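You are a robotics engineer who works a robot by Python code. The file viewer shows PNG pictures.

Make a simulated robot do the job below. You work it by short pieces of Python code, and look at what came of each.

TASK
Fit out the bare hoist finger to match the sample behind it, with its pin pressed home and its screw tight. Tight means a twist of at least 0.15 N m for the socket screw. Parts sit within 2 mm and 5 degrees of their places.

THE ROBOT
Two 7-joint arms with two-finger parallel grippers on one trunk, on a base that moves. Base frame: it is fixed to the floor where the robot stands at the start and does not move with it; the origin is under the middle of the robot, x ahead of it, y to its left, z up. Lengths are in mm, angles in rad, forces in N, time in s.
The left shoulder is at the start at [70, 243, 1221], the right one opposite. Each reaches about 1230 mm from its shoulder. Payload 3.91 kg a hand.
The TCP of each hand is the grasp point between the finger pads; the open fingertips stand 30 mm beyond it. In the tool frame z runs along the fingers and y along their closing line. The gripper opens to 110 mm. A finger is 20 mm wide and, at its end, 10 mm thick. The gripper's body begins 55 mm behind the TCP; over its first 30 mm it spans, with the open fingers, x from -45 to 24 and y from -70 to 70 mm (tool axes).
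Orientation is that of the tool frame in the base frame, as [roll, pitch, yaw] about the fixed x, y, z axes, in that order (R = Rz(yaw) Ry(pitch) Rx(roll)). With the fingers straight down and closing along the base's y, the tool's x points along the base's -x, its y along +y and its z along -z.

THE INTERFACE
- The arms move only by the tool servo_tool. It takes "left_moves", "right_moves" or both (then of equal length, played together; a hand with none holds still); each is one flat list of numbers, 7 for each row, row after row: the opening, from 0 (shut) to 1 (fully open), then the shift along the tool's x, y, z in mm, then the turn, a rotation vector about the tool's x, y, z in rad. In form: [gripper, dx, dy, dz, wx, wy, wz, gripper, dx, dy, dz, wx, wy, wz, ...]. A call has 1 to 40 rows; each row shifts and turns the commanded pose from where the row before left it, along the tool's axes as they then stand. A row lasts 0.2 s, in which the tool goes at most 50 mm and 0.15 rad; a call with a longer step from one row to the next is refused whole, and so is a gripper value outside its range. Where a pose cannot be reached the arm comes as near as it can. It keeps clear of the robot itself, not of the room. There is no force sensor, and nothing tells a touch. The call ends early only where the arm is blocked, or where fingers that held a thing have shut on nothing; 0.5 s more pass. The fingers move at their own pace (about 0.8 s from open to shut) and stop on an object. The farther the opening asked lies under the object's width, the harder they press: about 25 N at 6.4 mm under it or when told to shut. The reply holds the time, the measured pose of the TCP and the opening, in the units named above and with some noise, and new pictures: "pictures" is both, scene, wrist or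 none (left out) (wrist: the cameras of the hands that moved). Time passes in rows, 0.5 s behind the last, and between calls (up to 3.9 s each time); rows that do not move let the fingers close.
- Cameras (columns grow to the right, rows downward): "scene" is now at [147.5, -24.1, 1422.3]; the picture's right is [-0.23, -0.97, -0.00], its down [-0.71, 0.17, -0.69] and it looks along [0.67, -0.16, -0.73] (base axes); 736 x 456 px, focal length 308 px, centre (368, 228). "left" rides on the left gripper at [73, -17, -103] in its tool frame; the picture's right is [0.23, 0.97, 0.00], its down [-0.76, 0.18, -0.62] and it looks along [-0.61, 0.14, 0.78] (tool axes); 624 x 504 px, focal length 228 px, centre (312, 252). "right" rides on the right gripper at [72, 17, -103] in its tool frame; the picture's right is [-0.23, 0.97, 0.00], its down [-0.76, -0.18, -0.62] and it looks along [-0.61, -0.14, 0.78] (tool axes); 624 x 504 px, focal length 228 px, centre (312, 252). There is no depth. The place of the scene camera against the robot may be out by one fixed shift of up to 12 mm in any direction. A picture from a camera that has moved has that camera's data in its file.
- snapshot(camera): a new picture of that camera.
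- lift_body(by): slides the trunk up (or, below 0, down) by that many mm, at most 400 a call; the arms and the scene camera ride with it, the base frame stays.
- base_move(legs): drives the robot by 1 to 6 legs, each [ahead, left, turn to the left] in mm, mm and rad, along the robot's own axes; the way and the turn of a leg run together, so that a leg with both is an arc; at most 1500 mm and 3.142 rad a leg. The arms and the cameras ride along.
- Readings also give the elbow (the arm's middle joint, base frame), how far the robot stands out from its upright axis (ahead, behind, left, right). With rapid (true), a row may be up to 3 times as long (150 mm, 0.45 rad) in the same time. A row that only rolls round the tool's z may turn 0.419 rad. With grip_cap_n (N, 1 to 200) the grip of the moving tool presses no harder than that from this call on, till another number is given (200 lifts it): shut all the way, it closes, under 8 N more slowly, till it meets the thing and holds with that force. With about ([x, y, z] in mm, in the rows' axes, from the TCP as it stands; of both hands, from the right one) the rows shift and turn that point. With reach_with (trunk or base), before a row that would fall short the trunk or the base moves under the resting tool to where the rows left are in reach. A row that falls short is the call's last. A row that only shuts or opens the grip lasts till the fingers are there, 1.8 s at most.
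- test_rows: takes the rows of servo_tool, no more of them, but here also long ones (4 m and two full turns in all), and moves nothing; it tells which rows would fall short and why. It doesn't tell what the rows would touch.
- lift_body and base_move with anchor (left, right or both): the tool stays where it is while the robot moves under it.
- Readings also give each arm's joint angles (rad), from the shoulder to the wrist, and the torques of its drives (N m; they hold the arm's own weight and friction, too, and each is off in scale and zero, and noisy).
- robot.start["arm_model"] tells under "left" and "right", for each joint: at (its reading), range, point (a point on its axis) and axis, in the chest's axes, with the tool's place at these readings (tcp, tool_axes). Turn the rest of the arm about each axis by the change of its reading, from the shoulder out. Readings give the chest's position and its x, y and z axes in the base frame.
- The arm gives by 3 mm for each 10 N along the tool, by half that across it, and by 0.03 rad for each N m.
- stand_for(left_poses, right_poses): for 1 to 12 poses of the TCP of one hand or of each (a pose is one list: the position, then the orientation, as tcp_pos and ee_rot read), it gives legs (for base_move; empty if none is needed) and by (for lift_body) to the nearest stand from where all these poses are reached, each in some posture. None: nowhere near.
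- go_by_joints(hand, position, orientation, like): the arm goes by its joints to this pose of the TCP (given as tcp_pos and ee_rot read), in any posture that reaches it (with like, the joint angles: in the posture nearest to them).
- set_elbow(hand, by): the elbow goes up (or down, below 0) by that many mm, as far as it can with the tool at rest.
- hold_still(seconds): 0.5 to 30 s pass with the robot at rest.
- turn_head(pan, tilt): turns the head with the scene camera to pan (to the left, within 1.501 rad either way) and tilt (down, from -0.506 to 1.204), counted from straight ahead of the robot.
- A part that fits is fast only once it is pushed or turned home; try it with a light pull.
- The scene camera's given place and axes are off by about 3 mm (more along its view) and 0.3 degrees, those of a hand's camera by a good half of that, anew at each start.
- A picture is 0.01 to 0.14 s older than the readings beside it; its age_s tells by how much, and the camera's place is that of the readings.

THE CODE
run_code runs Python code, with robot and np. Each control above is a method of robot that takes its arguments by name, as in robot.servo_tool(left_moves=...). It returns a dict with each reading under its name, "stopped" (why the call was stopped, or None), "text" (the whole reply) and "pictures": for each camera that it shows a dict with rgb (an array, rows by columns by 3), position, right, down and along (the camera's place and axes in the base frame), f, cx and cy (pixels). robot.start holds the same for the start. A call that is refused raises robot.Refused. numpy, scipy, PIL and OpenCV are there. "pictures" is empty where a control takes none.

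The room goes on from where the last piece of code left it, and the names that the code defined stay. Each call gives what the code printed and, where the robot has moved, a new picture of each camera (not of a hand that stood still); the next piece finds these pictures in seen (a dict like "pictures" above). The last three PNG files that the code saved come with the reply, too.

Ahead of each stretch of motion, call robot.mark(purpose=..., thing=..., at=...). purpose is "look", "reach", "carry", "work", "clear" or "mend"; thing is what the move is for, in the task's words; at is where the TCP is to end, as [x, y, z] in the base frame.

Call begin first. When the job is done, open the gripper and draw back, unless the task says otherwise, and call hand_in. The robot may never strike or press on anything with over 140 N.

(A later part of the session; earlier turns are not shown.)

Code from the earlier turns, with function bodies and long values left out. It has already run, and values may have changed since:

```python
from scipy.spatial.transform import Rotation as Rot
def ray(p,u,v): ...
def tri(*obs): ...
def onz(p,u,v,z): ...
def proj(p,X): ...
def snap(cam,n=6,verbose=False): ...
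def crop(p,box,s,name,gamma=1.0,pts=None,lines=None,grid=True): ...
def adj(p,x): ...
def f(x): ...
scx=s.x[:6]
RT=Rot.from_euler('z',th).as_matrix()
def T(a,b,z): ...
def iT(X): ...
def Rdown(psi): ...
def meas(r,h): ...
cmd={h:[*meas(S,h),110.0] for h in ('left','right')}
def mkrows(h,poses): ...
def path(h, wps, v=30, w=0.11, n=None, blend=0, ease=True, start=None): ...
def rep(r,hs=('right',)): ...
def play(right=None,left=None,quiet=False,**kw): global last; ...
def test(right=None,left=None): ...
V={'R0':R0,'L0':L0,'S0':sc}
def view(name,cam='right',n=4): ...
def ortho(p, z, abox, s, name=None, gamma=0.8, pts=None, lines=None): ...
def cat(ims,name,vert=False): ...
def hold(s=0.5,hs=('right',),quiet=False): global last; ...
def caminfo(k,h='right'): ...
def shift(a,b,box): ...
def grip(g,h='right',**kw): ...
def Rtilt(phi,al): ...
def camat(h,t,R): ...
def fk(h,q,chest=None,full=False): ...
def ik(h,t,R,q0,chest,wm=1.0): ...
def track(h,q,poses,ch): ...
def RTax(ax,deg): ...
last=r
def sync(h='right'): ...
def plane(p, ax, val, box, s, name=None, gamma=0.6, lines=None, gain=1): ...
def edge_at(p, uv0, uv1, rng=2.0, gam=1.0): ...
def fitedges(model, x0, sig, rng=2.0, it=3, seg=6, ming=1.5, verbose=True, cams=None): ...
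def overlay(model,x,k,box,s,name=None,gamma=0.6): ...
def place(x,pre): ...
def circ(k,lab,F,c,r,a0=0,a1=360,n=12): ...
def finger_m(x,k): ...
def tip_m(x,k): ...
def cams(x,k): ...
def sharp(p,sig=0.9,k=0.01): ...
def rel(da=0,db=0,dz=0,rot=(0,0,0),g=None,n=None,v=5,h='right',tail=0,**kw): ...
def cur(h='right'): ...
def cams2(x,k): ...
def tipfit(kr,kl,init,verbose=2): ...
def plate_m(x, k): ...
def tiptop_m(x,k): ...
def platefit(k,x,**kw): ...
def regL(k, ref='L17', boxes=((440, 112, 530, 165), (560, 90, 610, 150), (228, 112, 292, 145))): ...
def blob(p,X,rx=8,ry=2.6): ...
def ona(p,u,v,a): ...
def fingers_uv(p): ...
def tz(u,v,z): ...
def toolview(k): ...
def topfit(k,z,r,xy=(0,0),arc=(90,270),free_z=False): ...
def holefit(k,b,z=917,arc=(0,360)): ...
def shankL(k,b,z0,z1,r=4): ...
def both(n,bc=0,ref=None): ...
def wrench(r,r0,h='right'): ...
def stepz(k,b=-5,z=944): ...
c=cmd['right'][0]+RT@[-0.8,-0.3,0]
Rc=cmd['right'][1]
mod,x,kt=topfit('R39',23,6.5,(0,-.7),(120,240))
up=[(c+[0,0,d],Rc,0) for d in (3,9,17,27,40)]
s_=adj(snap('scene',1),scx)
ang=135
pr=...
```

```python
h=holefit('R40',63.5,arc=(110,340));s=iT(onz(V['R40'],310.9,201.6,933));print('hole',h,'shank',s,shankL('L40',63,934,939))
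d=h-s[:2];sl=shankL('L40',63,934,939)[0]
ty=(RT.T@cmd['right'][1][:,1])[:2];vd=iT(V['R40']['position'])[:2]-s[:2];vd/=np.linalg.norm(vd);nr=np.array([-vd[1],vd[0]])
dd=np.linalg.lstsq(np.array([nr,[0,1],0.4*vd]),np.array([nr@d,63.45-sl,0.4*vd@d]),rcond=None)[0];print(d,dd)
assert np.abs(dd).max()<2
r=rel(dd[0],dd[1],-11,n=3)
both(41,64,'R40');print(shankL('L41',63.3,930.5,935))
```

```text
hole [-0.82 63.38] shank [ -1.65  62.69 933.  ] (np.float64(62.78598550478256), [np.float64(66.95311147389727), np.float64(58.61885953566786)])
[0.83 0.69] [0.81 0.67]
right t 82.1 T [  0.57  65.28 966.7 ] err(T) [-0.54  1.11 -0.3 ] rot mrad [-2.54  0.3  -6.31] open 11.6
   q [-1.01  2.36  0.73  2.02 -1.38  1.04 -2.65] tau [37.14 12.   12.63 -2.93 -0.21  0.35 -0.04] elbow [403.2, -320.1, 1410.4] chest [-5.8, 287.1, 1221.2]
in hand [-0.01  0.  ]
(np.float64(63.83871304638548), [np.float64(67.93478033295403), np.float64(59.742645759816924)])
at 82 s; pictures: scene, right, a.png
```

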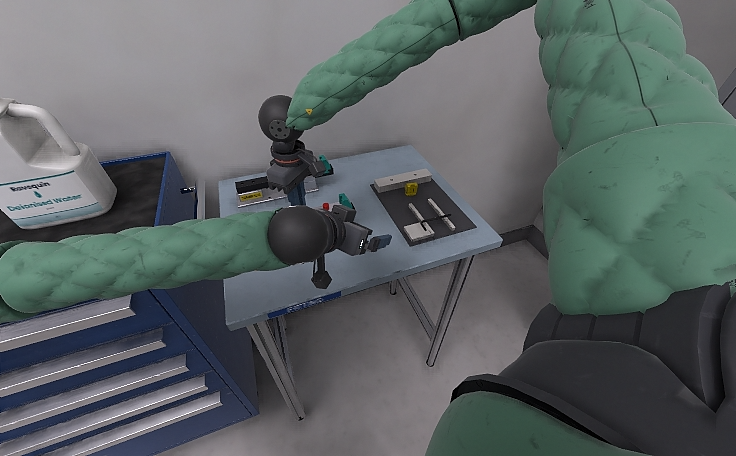

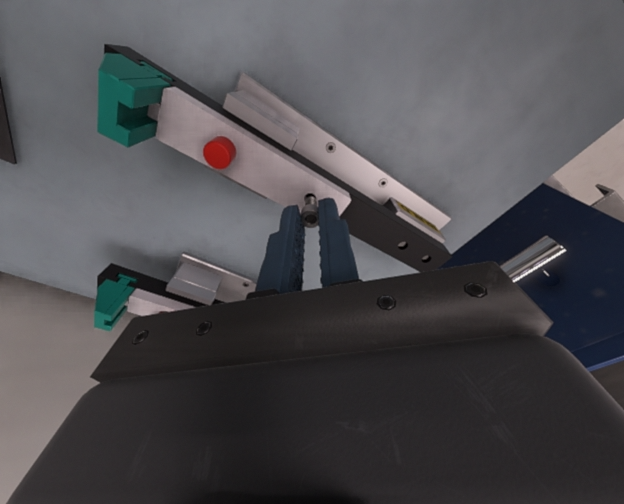

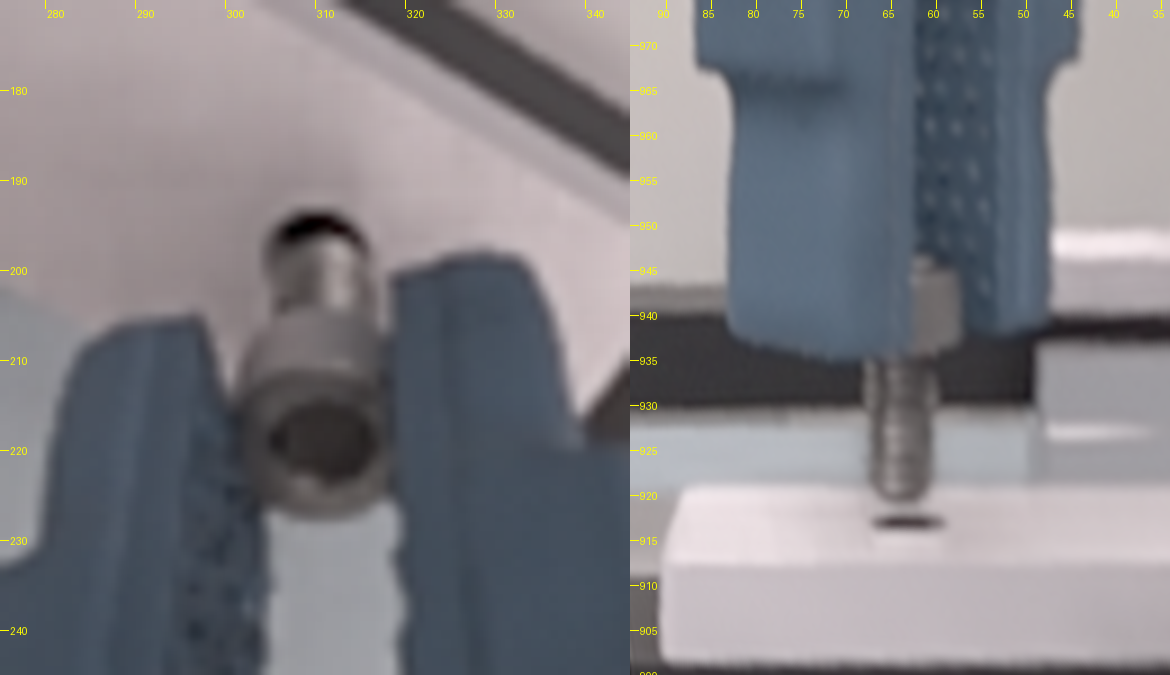

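```python
c=cmd['right'][0];Rc=cmd['right'][1]
r=play(right=[(c+RT@np.array([0,-.5,-d]),Rc,0) for d in (.7,2,4,6,8,10,12,13.5,15)])
both(42,64,'R40');print('force by tool',wrench(last,V['R41']['rd']))
def dzL(k0,k1,box=None):
    a=V[k0+'r'];b=V[k1+'r']
    A=np.float32(np.array(plane(a,'a',0,(40,90,940,1000),4)).mean(2));B=np.float32(np.array(plane(b,'a',0,(40,90,940,1000),4)).mean(2))
for k,z in (('L40',976),('L41',965),('L42',950)): print(k,round(stepz(k,b=76,z=z),2),V[k]['cmd']['right'][0][2])
```

```text
right t 84.1 T [  1.35  65.07 952.  ] err(T) [ 0.24  1.4  -0.  ] rot mrad [-0.99  1.84 -8.3 ] open 11.6
   q [-1.03  2.36  0.72  2.01 -1.4   1.02 -2.64] tau [36.01 11.51 11.35 -3.24 -0.47  0.22  0.  ] elbow [407.7, -316.9, 1404.0] chest [-6.1, 287.2, 1221.2]
in hand [ 0.07 -0.03]
force by tool [ 1.6   0.15 -3.22]
L40 977.3 978.0000000000002
L41 964.98 967.0000000000002
L42 948.9 952.0000000000002
at 84 s; pictures: scene, right, a.png
```

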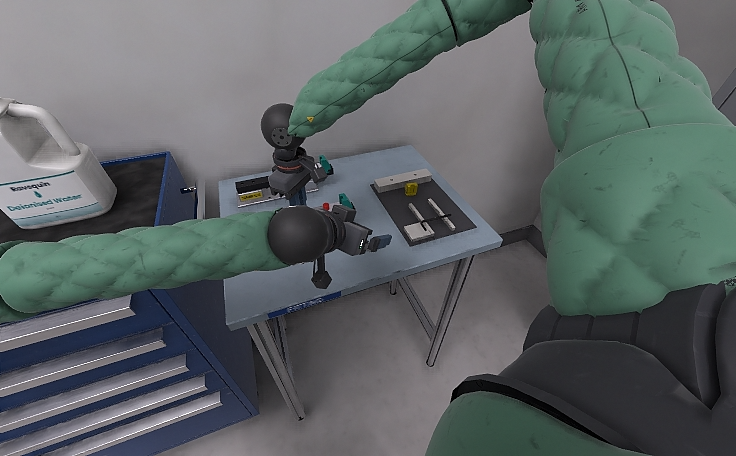

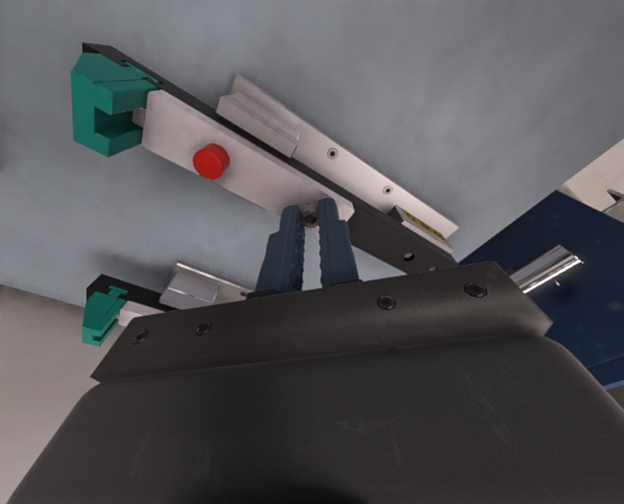

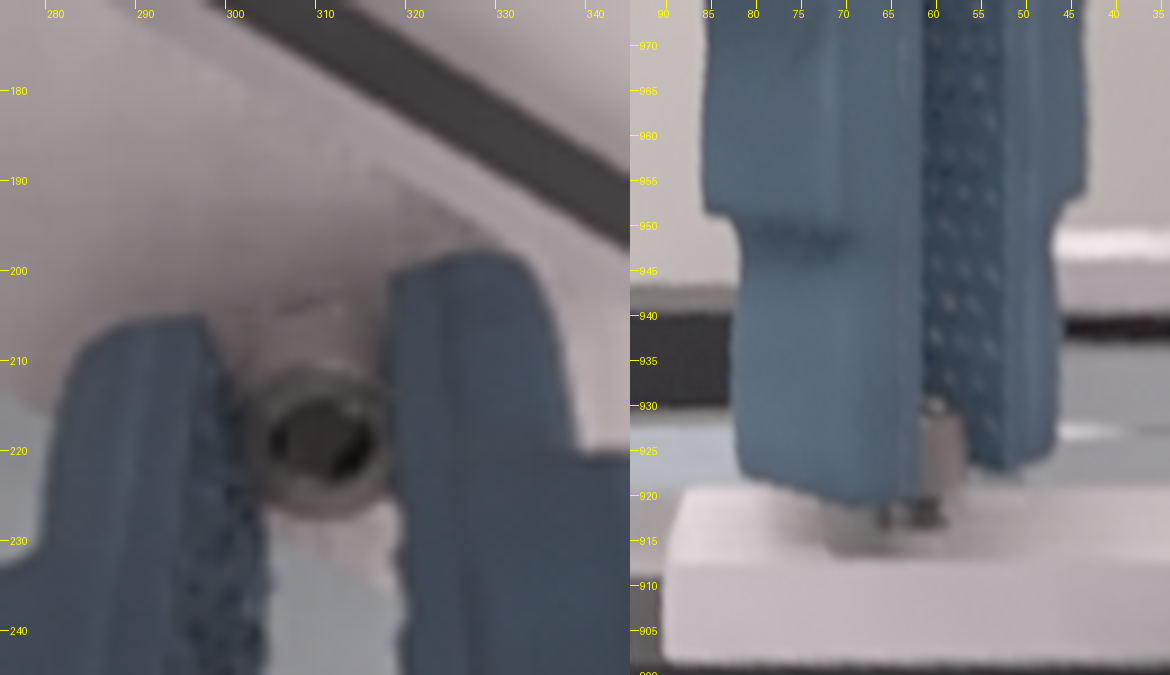

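```python
robot.mark(purpose='work',thing='socket screw',at=T(1,63.7,948).tolist())
r=rel(0,0,-2,n=2)
both(43,64,'R40');print('force by tool',wrench(last,V['R41']['rd']))
for k,z in (('L42',950),('L43',948)): print(k,round(stepz(k,b=76,z=z),2),V[k]['cmd']['right'][0][2])
print(r['text'].split('right joints allow')[1][:60])
```

```text
right t 84.6 T [  1.35  65.07 952.  ] err(T) [0.24 1.4  2.  ] rot mrad [-0.99  1.84 -8.3 ] open 11.6
   q [-1.03  2.37  0.72  2.01 -1.4   1.01 -2.64] tau [33.54 12.94 11.5  -4.66 -0.62  0.28 -0.11] elbow [407.7, -316.9, 1404.0] chest [-7.2, 286.3, 1220.8]
in hand [ 0.08 -0.02]
force by tool [ 2.82 -0.12 -4.4 ]
L42 948.9 952.0000000000002
L43 948.51 950.0000000000002
 a turn about the tool's z of: [5.76, -0.349]
trunk travel l
at 85 s; pictures: scene, a.png
```

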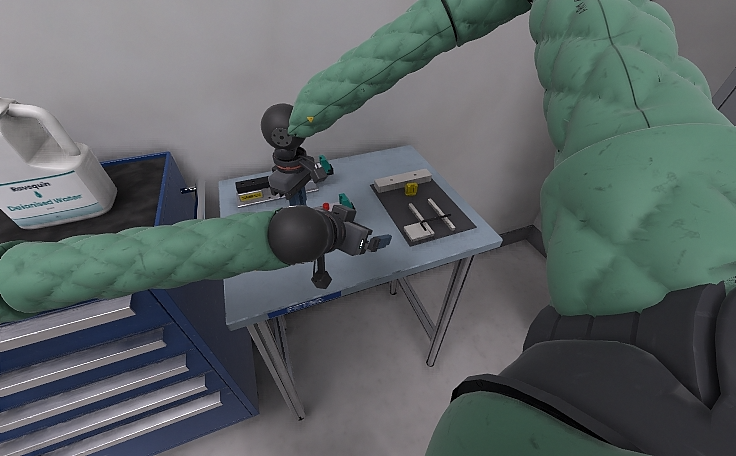

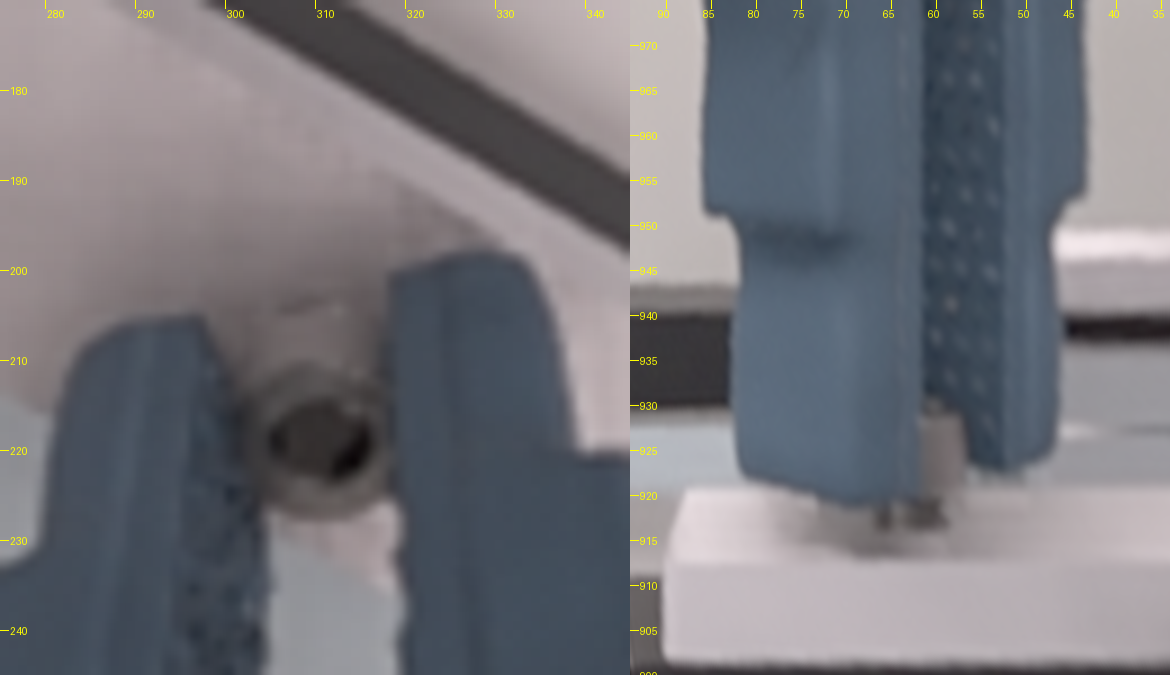

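```python
_mk=mkrows
def mkrows(h,poses): return np.round(_mk(h,poses),6)
def roll(ang,g,start=None,step=0.38):
    p,R,_=start or cmd['right'];n=int(np.ceil(abs(ang)/step))+1;wt=np.ones(n);wt[0]=wt[-1]=.5
    return [(p,R@Rot.from_rotvec([0,0,a]).as_matrix(),g) for a in np.cumsum(wt)/wt.sum()*ang]
ps=roll(5.4,0,step=0.32);test(right=ps)
r=play(right=ps)
both(44,64,'R40');print('force by tool',wrench(last,V['R41']['rd']));rep(last,('left',))
```

```text
every row is in reach
right t 88.6 T [  0.45  64.94 949.7 ] err(T) [-0.66  1.27 -0.3 ] rot mrad [6.99 1.42 2.51] open 11.6
   q [-0.91  2.49  0.52  2.01 -1.26  0.84  2.69] tau [38.01  9.56  6.59 -8.41 -1.69  0.58 -0.01] elbow [417.1, -267.5, 1469.1] chest [-8.0, 287.1, 1219.7]
in hand [0.02 0.99]
force by tool [ 9.86 -5.39 -6.68]
left t 88.6 T [-164.19  -25.74  984.1 ] err(T) [ 0.81 -0.74 -0.9 ] rot mrad [ 0.94 -0.46  0.22] open 110.1
   q [ 1.37  0.2  -1.66  2.14 -2.58  0.95 -2.12] tau [29.5  -3.79 20.77  2.28 -0.49 -0.31  0.16] elbow [580.2, 600.9, 1113.1] chest [-8.0, 287.1, 1219.7]
at 89 s; pictures: scene, right, a.png
```

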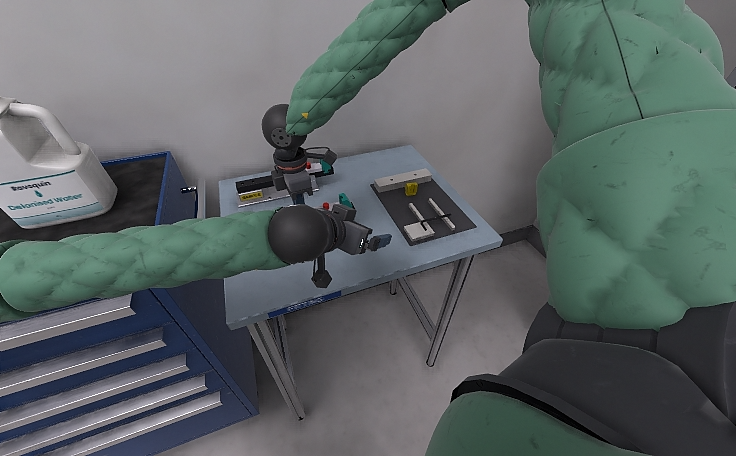

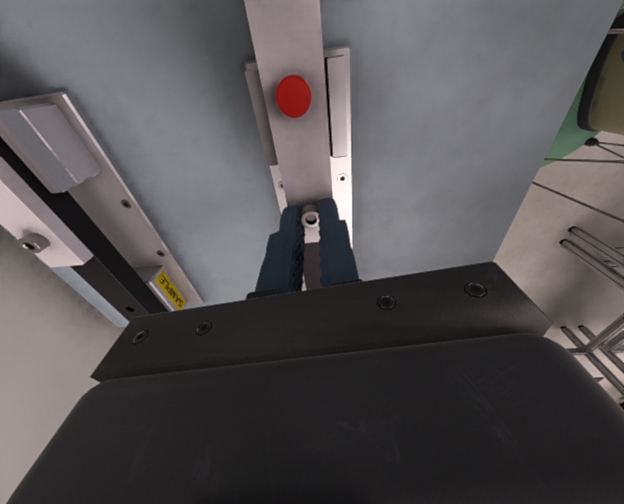

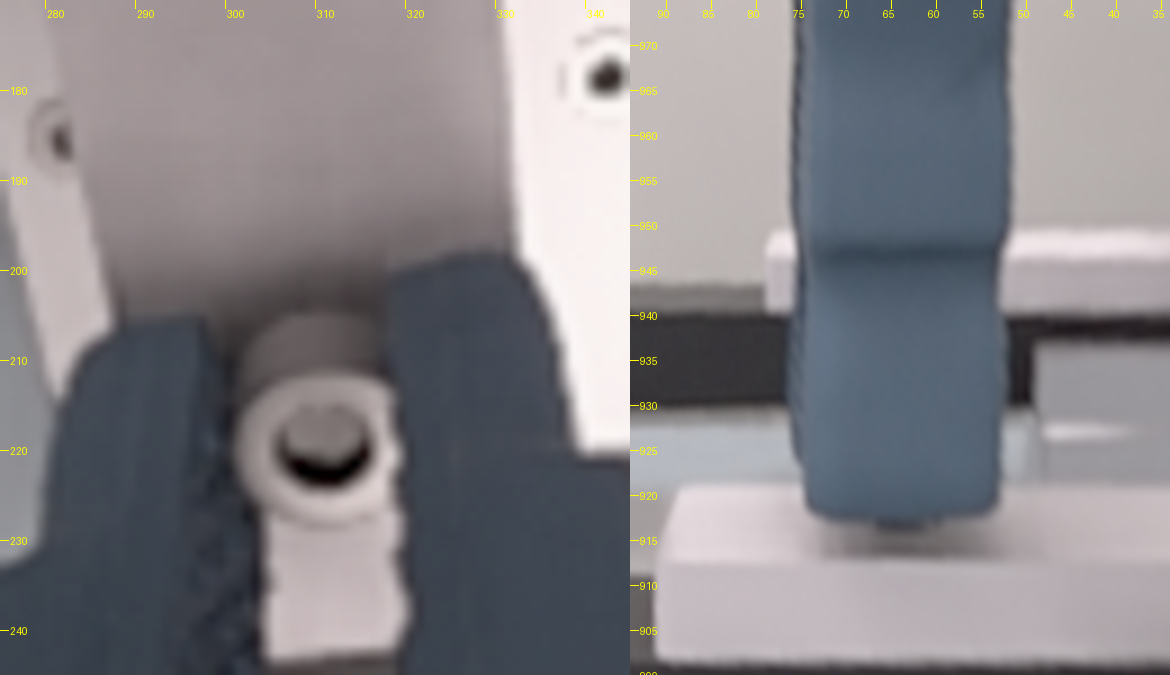

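```python
r=grip(22)
view('R45');topfit('R45',22,6.5,(0,-.7),(70,290))
r=play(right=roll(-5.4,22,step=0.41))
both(46,64);topfit('R46',22,6.5,(0,-.7),(70,290))
cat([plane(V[k],'a',0,(48,80,908,940),18,None,gain=1.3) for k in ('L43r','L46r')],'b.png')
```

```text
right t 89.3 T [  2.9   63.52 949.5 ] err(T) [ 1.79 -0.15 -0.5 ] rot mrad [-2.77 -1.55 -0.49] open 21.8
   q [-0.91  2.5   0.52  2.01 -1.27  0.84  2.7 ] tau [37.07 13.61 10.9  -3.48 -0.14  0.12 -0.04] elbow [419.8, -266.2, 1466.8] chest [-5.4, 287.2, 1219.1]
tool x -0.96 y -0.03 z 22.00 r 6.87
right t 92.7 T [  0.26  64.48 949.6 ] err(T) [-0.84  0.8  -0.4 ] rot mrad [-0.29  2.54  2.7 ] open 21.8
   q [-1.07  2.33  0.78  2.01 -1.42  1.06 -2.65] tau [35.37 10.64 13.14 -1.78 -0.27  0.24 -0.09] elbow [408.7, -325.9, 1386.8] chest [-5.8, 287.3, 1218.8]
tool x -1.13 y -0.32 z 22.00 r 6.55
at 93 s; pictures: scene, right, a.png, b.png
```

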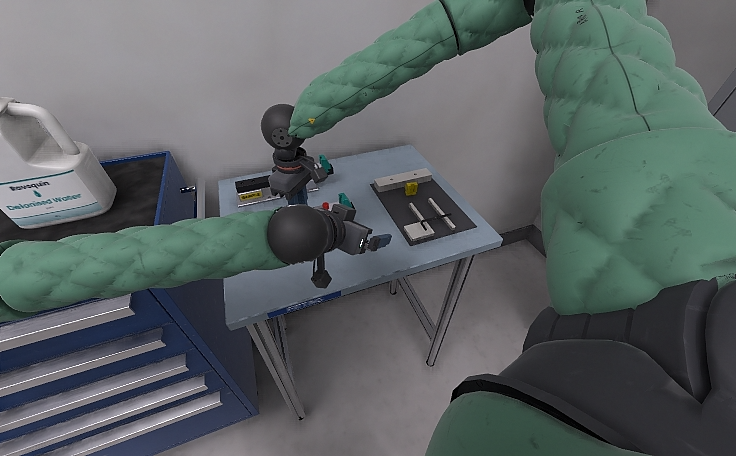

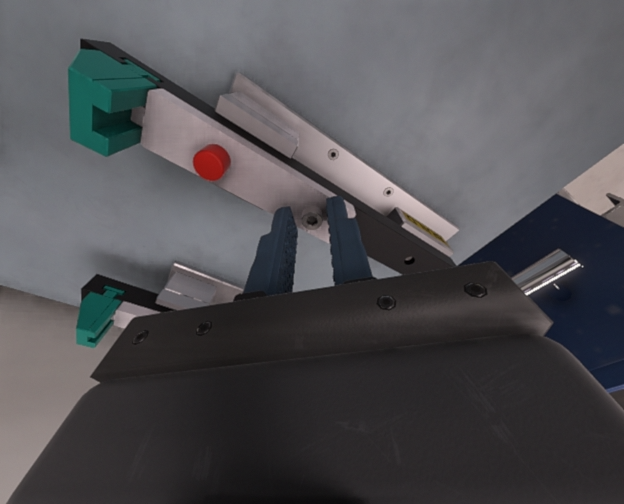

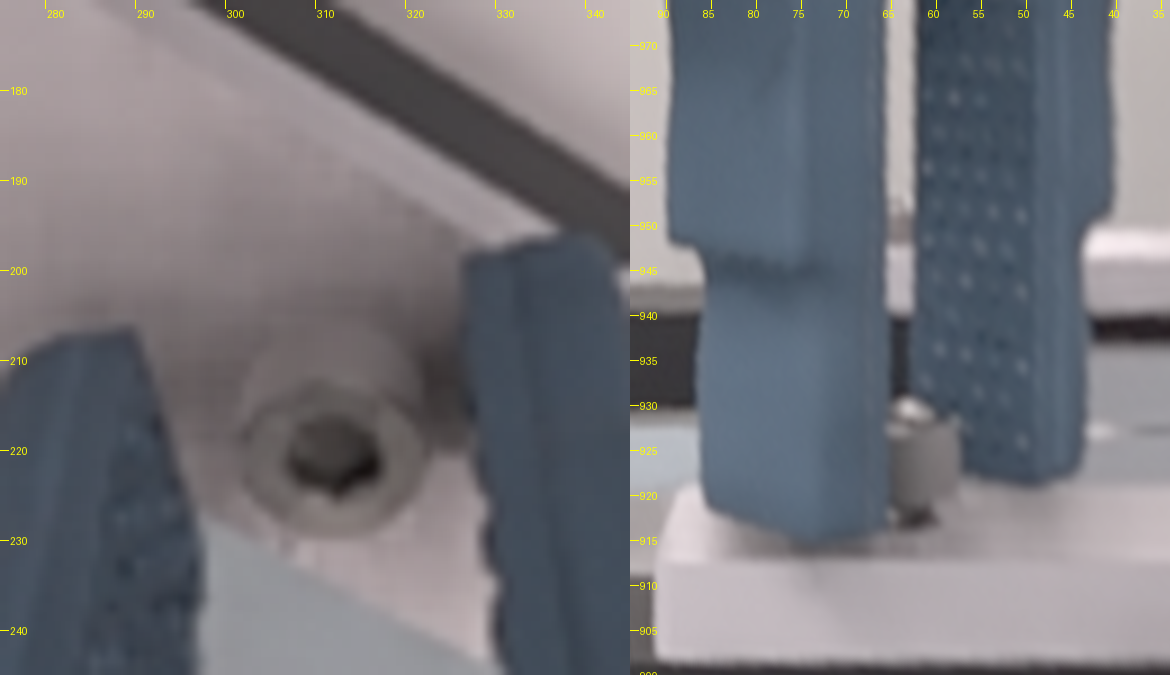

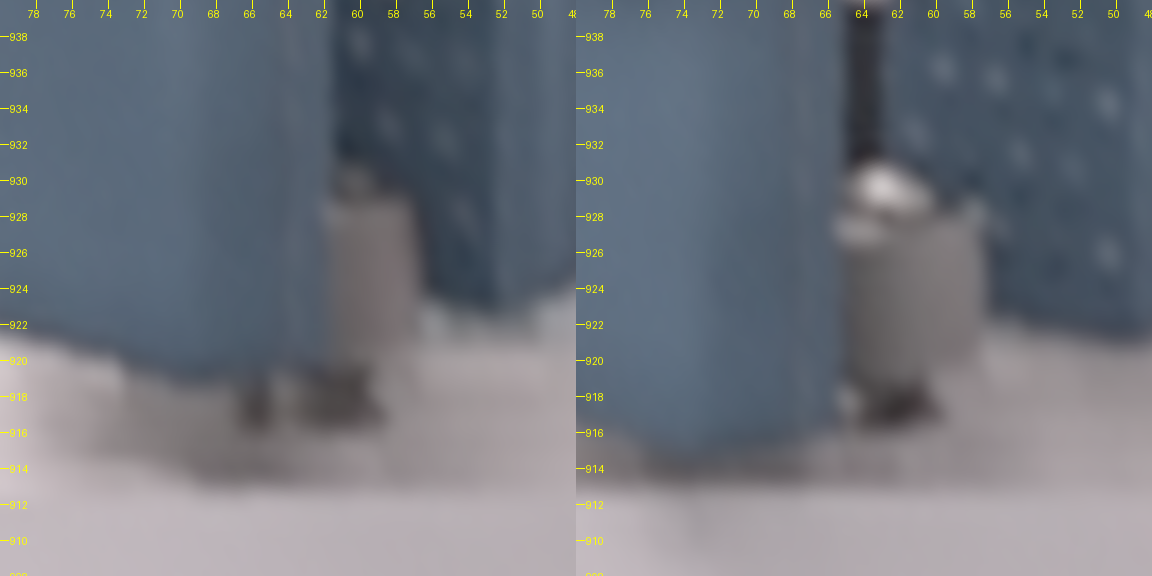

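```python
def stroke(dz,n,ang=5.4,back=True):
    c=cmd['right'][0]+[0,0,dz];Rc=cmd['right'][1]
    ps=([(c,Rc,22)] if dz else [])+[(c,Rc,0)]
    r=play(right=ps+roll(ang,0,start=ps[-1],step=0.35));view('R%da'%n,n=2)
    if r['stopped'] or not back: return
    ps=[(c,cmd['right'][1],22)]
    r=play(right=ps+roll(-ang,22,start=ps[-1],step=0.41))
    both(n,64);topfit('R%d'%n,23,6.5,(-.5,-.7),(70,290))
stroke(0,47)
if not last['stopped']: stroke(-0.8,48)
cat([plane(V[k],'a',0,(52,76,908,940),16,None,gain=1.3) for k in ('L46r','L47r','L48r')],'b.png')
```

```text
right t 96.9 T [  0.06  65.25 947.1 ] err(T) [-1.05  1.58 -2.9 ] rot mrad [  0.64   4.99 -10.48] open 11.8
   q [-0.93  2.47  0.56  2.01 -1.29  0.88  2.72] tau [40.5  11.61 12.19 -7.05 -0.82 -0.11  0.02] elbow [412.6, -273.3, 1456.0] chest [-7.4, 287.1, 1221.1]
right t 100.8 T [  2.34  63.27 949.1 ] err(T) [ 1.24 -0.4  -0.9 ] rot mrad [-0.29 -0.29  5.69] open 21.8
   q [-1.04  2.35  0.73  2.01 -1.41  1.02 -2.65] tau [37.67 12.49 12.29 -2.21  0.05  0.29 -0.11] elbow [405.4, -321.9, 1399.8] chest [-7.9, 286.7, 1220.2]
tool x -1.55 y -0.16 z 23.00 r 5.05
right t 105.2 T [ -0.33  65.56 948.6 ] err(T) [-1.44  1.89 -0.6 ] rot mrad [-1.27  3.81 -3.49] open 11.9
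   q [-0.93  2.48  0.55  2.01 -1.29  0.87  2.71] tau [39.   11.11 11.   -6.04 -0.76  0.25 -0.04] elbow [415.1, -275.2, 1457.5] chest [-7.4, 287.2, 1220.9]
right t 109.1 T [  0.82  63.17 948.7 ] err(T) [-0.29 -0.5  -0.5 ] rot mrad [-1.12 -1.13  2.69] open 22.0
   q [-1.04  2.36  0.73  2.01 -1.41  1.02 -2.65] tau [36.7  11.59 11.57 -4.   -0.39  0.23  0.06] elbow [406.9, -318.8, 1396.9] chest [-6.5, 285.7, 1220.2]
tool x -1.12 y -0.33 z 23.00 r 6.56
at 109 s; pictures: scene, a.png, b.png
```

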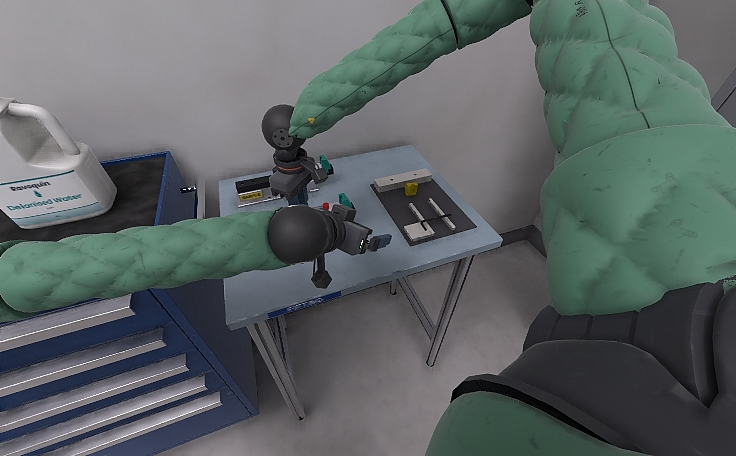

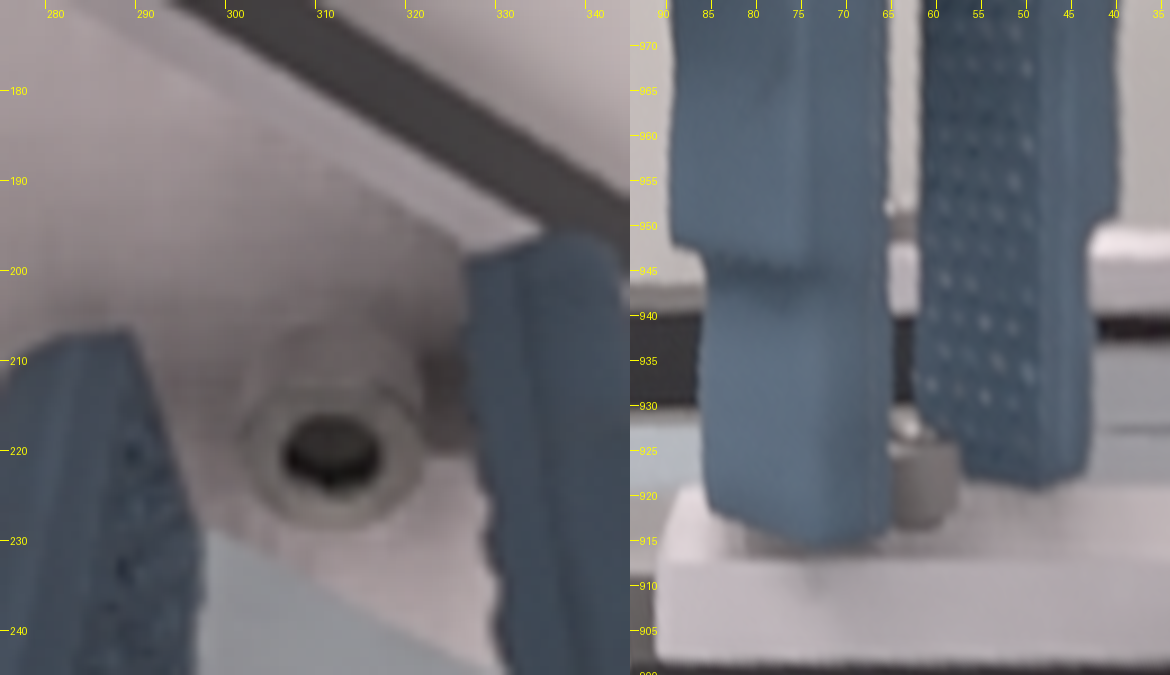

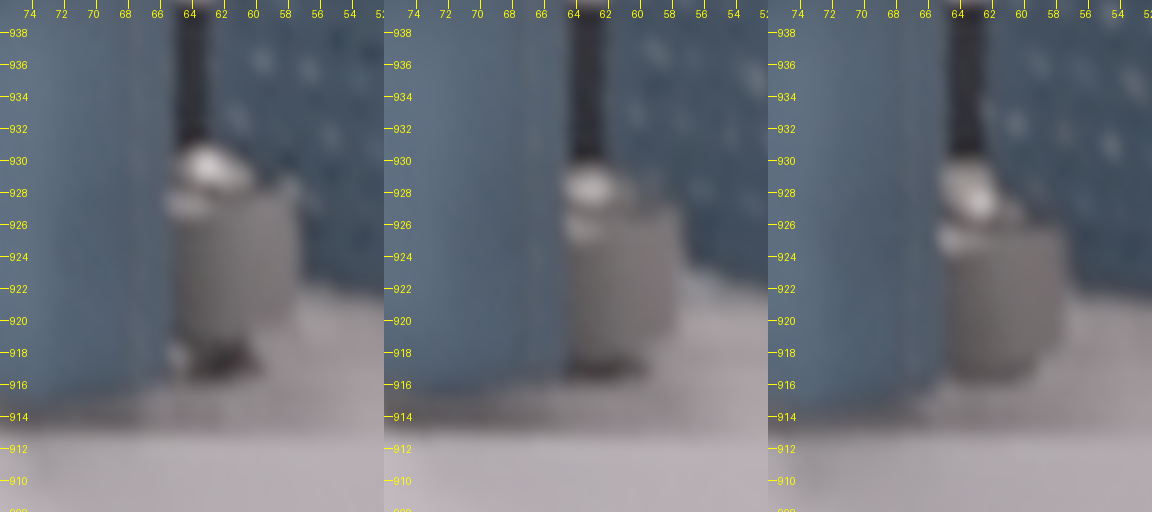

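```python
stroke(0,49,back=False)
ps=[(cmd['right'][0],cmd['right'][1],22)]
r=play(right=ps+roll(-1.5,22,start=ps[-1],step=0.41))
view('R49');view('L49','left',10);q=regL('L49')
cat([plane(q,'a',0,(48,80,908,935),18,None,gain=1.3),plane(V['L36r'],'a',202,(48,80,908,935),18,None,gain=1.3)],'b.png')
cat([crop(V[k],(295,200,327,235),12,None,0.7) for k in ('R48','R49a','R49')],'a.png')
```

```text
right t 113.4 T [  0.26  64.48 946.9 ] err(T) [-0.84  0.8  -2.3 ] rot mrad [-2.46  5.7  -4.49] open 11.9
   q [-0.92  2.48  0.54  2.01 -1.28  0.86  2.71] tau [39.7  10.97 10.5  -8.   -0.92  0.53  0.  ] elbow [417.2, -269.6, 1460.4] chest [-7.5, 286.0, 1220.1]
right t 115.2 T [  1.76  63.12 948.  ] err(T) [ 0.66 -0.56 -1.2 ] rot mrad [-0.59  4.16  1.51] open 22.0
   q [-1.    2.39  0.67  2.01 -1.37  0.97  1.24] tau [36.31 13.14 12.34 -3.6  -0.11  0.26  0.12] elbow [409.5, -304.8, 1415.7] chest [-6.0, 285.7, 1220.3]
at 115 s; pictures: scene, right, b.png, a.png
```

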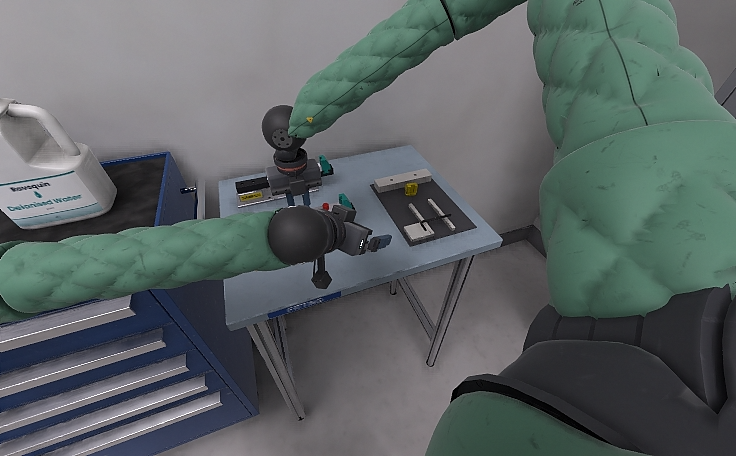

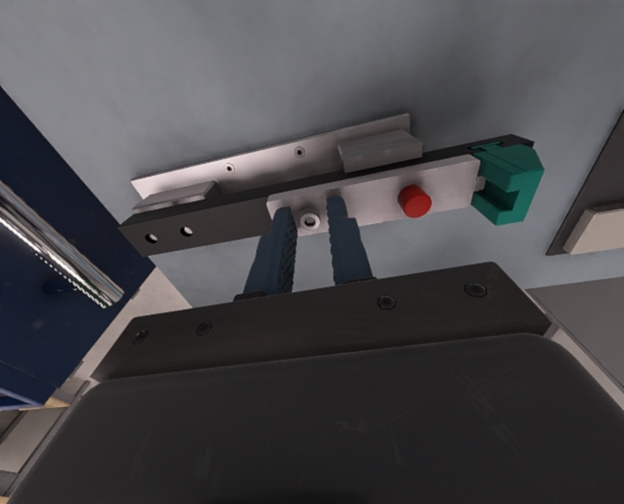

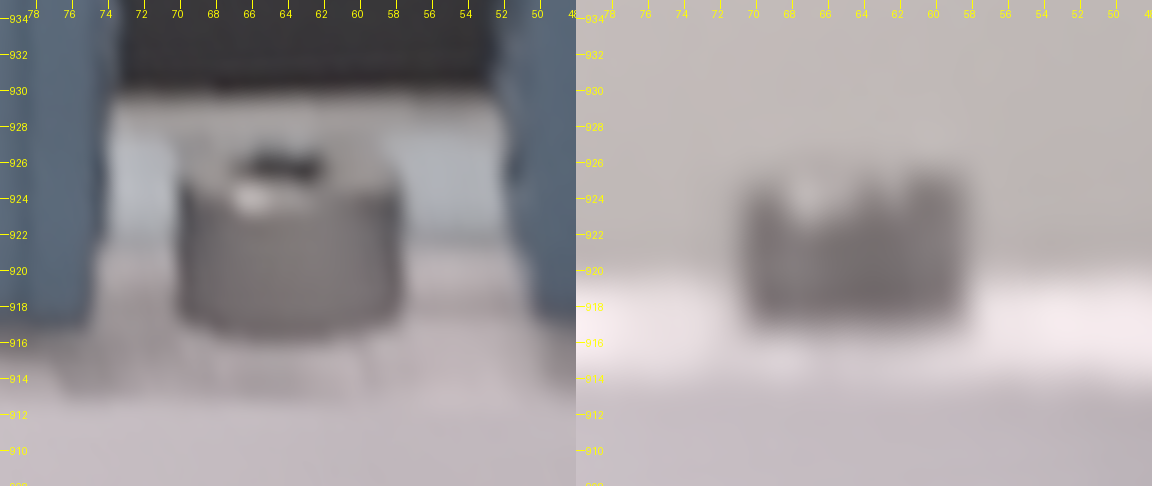

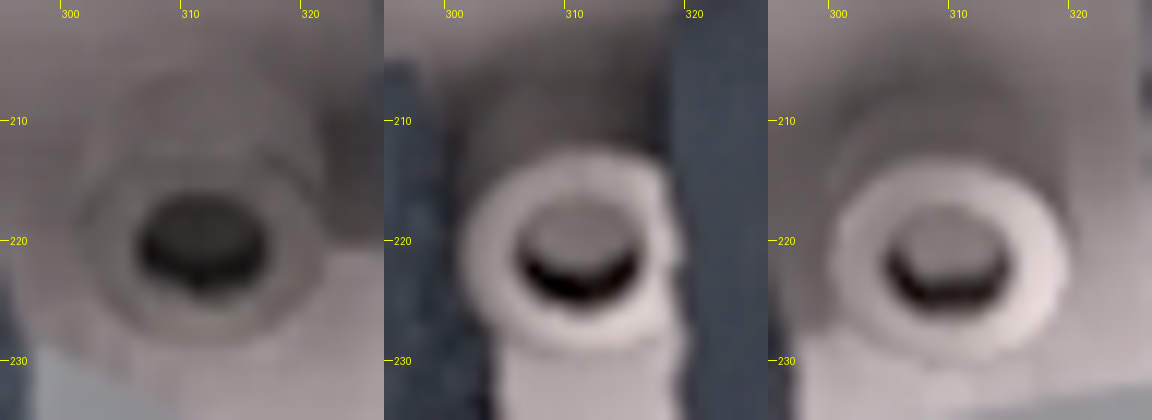

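```python
r=play(right=roll(-2.7,22,step=0.41))
r=grip(0);view('R50',n=6)
ims=[]
def hexim(k,z=23.5,s=20):
    kt=toolview(k);return ortho(V[kt],-z,(-8.5,6.5,-7,8),s,None,0.7)
ims.append(hexim('R50'))
r=play(right=roll(1.4,0,step=0.3));view('R51',n=6);ims.append(hexim('R51'))
cat([hexim('R49')]+ims,'a.png')
```

```text
right t 117.3 T [  0.44  62.66 947.4 ] err(T) [-0.67 -1.01 -1.8 ] rot mrad [ 1.89 -5.11 -1.48] open 22.0
   q [-1.03  2.36  0.72  2.01 -1.41  1.01 -1.44] tau [36.67 11.56 11.78 -1.63 -0.14  0.45 -0.01] elbow [407.7, -316.9, 1403.2] chest [-6.1, 286.2, 1220.6]
right t 118.1 T [  0.5   63.61 948.4 ] err(T) [-0.61 -0.07 -0.8 ] rot mrad [-0.66  1.48 -3.49] open 11.9
   q [-1.03  2.37  0.72  2.01 -1.4   1.01 -1.45] tau [36.58 10.7  11.22 -4.73 -0.57  0.82 -0.11] elbow [407.1, -318.5, 1403.8] chest [-6.1, 286.2, 1220.5]
right t 119.7 T [  0.04  63.38 948.1 ] err(T) [-1.07 -0.29 -1.1 ] rot mrad [-5.61  4.65 -4.5 ] open 11.9
   q [-0.96  2.44  0.6   2.01 -1.33  0.92 -0.07] tau [38.65 12.47 11.91 -6.67 -1.06  0.03 -0.06] elbow [413.4, -286.2, 1439.8] chest [-7.2, 286.6, 1220.3]
at 120 s; pictures: scene, right, a.png
```

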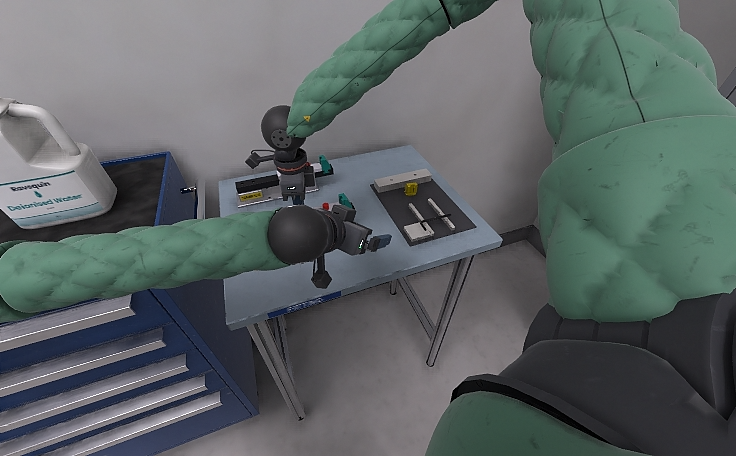

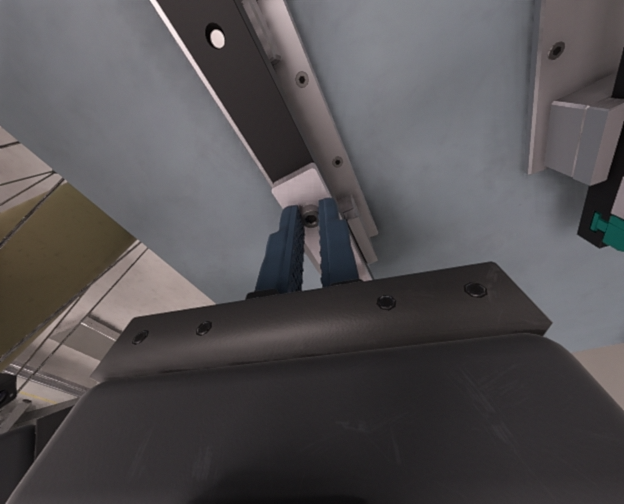

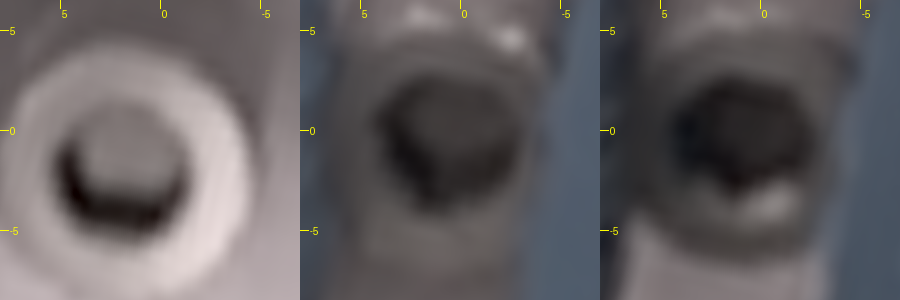

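```python
r=play(right=roll(1.3,0,step=0.3));view('R52',n=6);view('L52','left',10);regL('L52')
r=play(right=roll(1.5,0,step=0.3));view('R53',n=6)
cat([hexim(k) for k in ('R49a','R52','R53','R44')],'a.png')
cat([plane(V[k],'a',0,(48,80,908,935),18,None,gain=1.3) for k in ('L49r','L52r')],'b.png')
```

```text
right t 121.2 T [ -0.79  63.37 947.5 ] err(T) [-1.89 -0.3  -1.7 ] rot mrad [ 2.41  5.23 -8.49] open 11.8
   q [-0.96  2.44  0.59  2.01 -1.32  0.91  1.23] tau [39.28 13.4  10.71 -7.93 -1.23 -0.2  -0.08] elbow [416.2, -284.8, 1441.4] chest [-8.1, 286.7, 1220.7]
right t 122.8 T [  0.69  63.25 947.6 ] err(T) [-0.41 -0.43 -1.6 ] rot mrad [-5.95  0.17 -6.49] open 11.6
   q [-0.93  2.47  0.56  2.01 -1.31  0.88  2.72] tau [39.3  10.67 12.95 -3.17 -0.31 -0.43 -0.02] elbow [416.6, -278.7, 1459.2] chest [-6.3, 286.6, 1221.5]
at 123 s; pictures: scene, right, a.png, b.png
```

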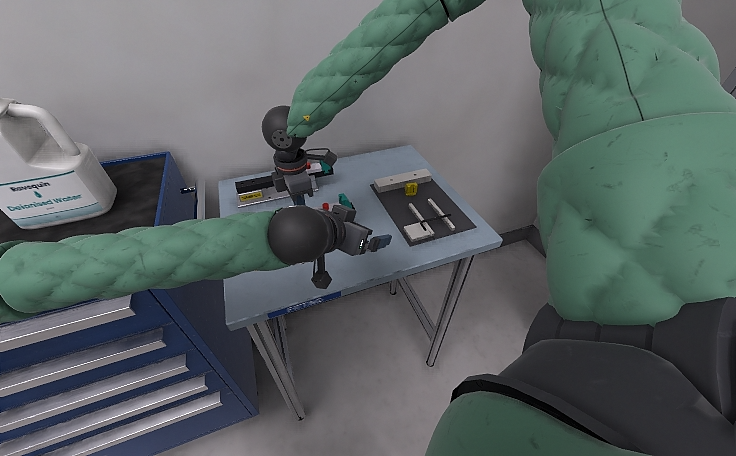

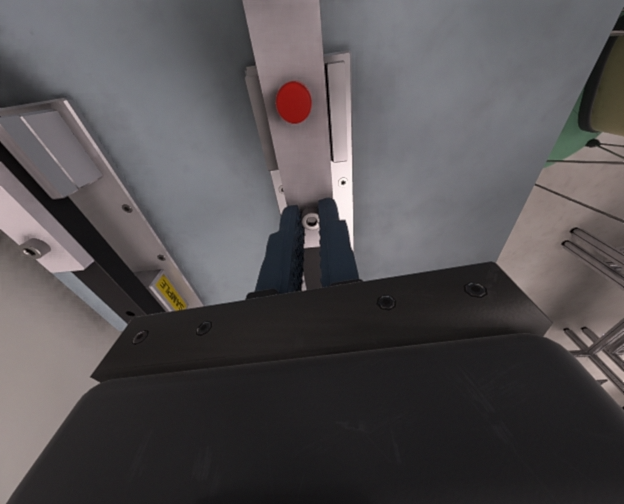

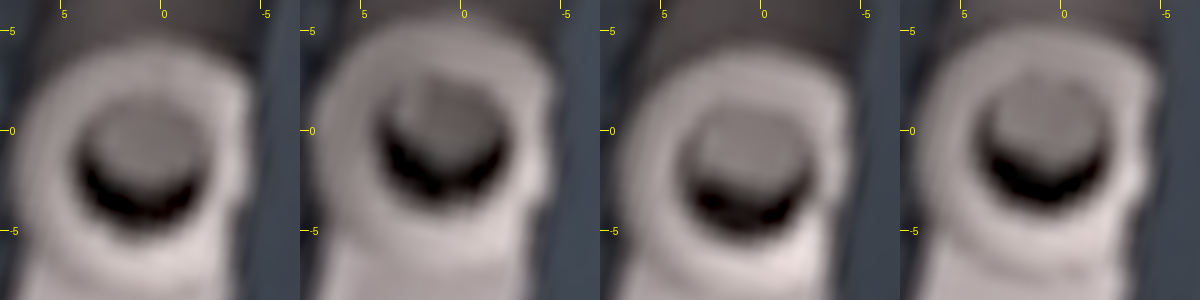

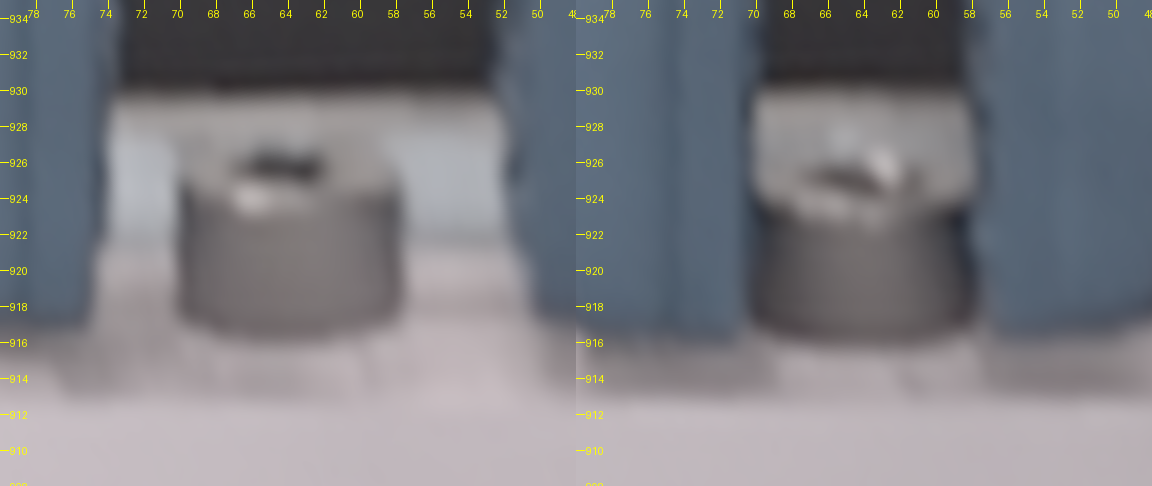

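```python
cat([ortho(V[k],870,(-130,-70,-335,-215),10,gamma=0.55) for k in ('R6','R14')],'a.png',True)
cat([ortho(V[k],870,(-130,-70,-335,-215),10,gamma=0.55) for k in ('R3','R0')],'b.png',True)
cat([ortho(V[k],870,(-130,-70,-335,-215),10,gamma=0.55) for k in ('R4','R16')],'c.png',True)
```

```text
at 123 s; pictures: a.png, b.png, c.png
```

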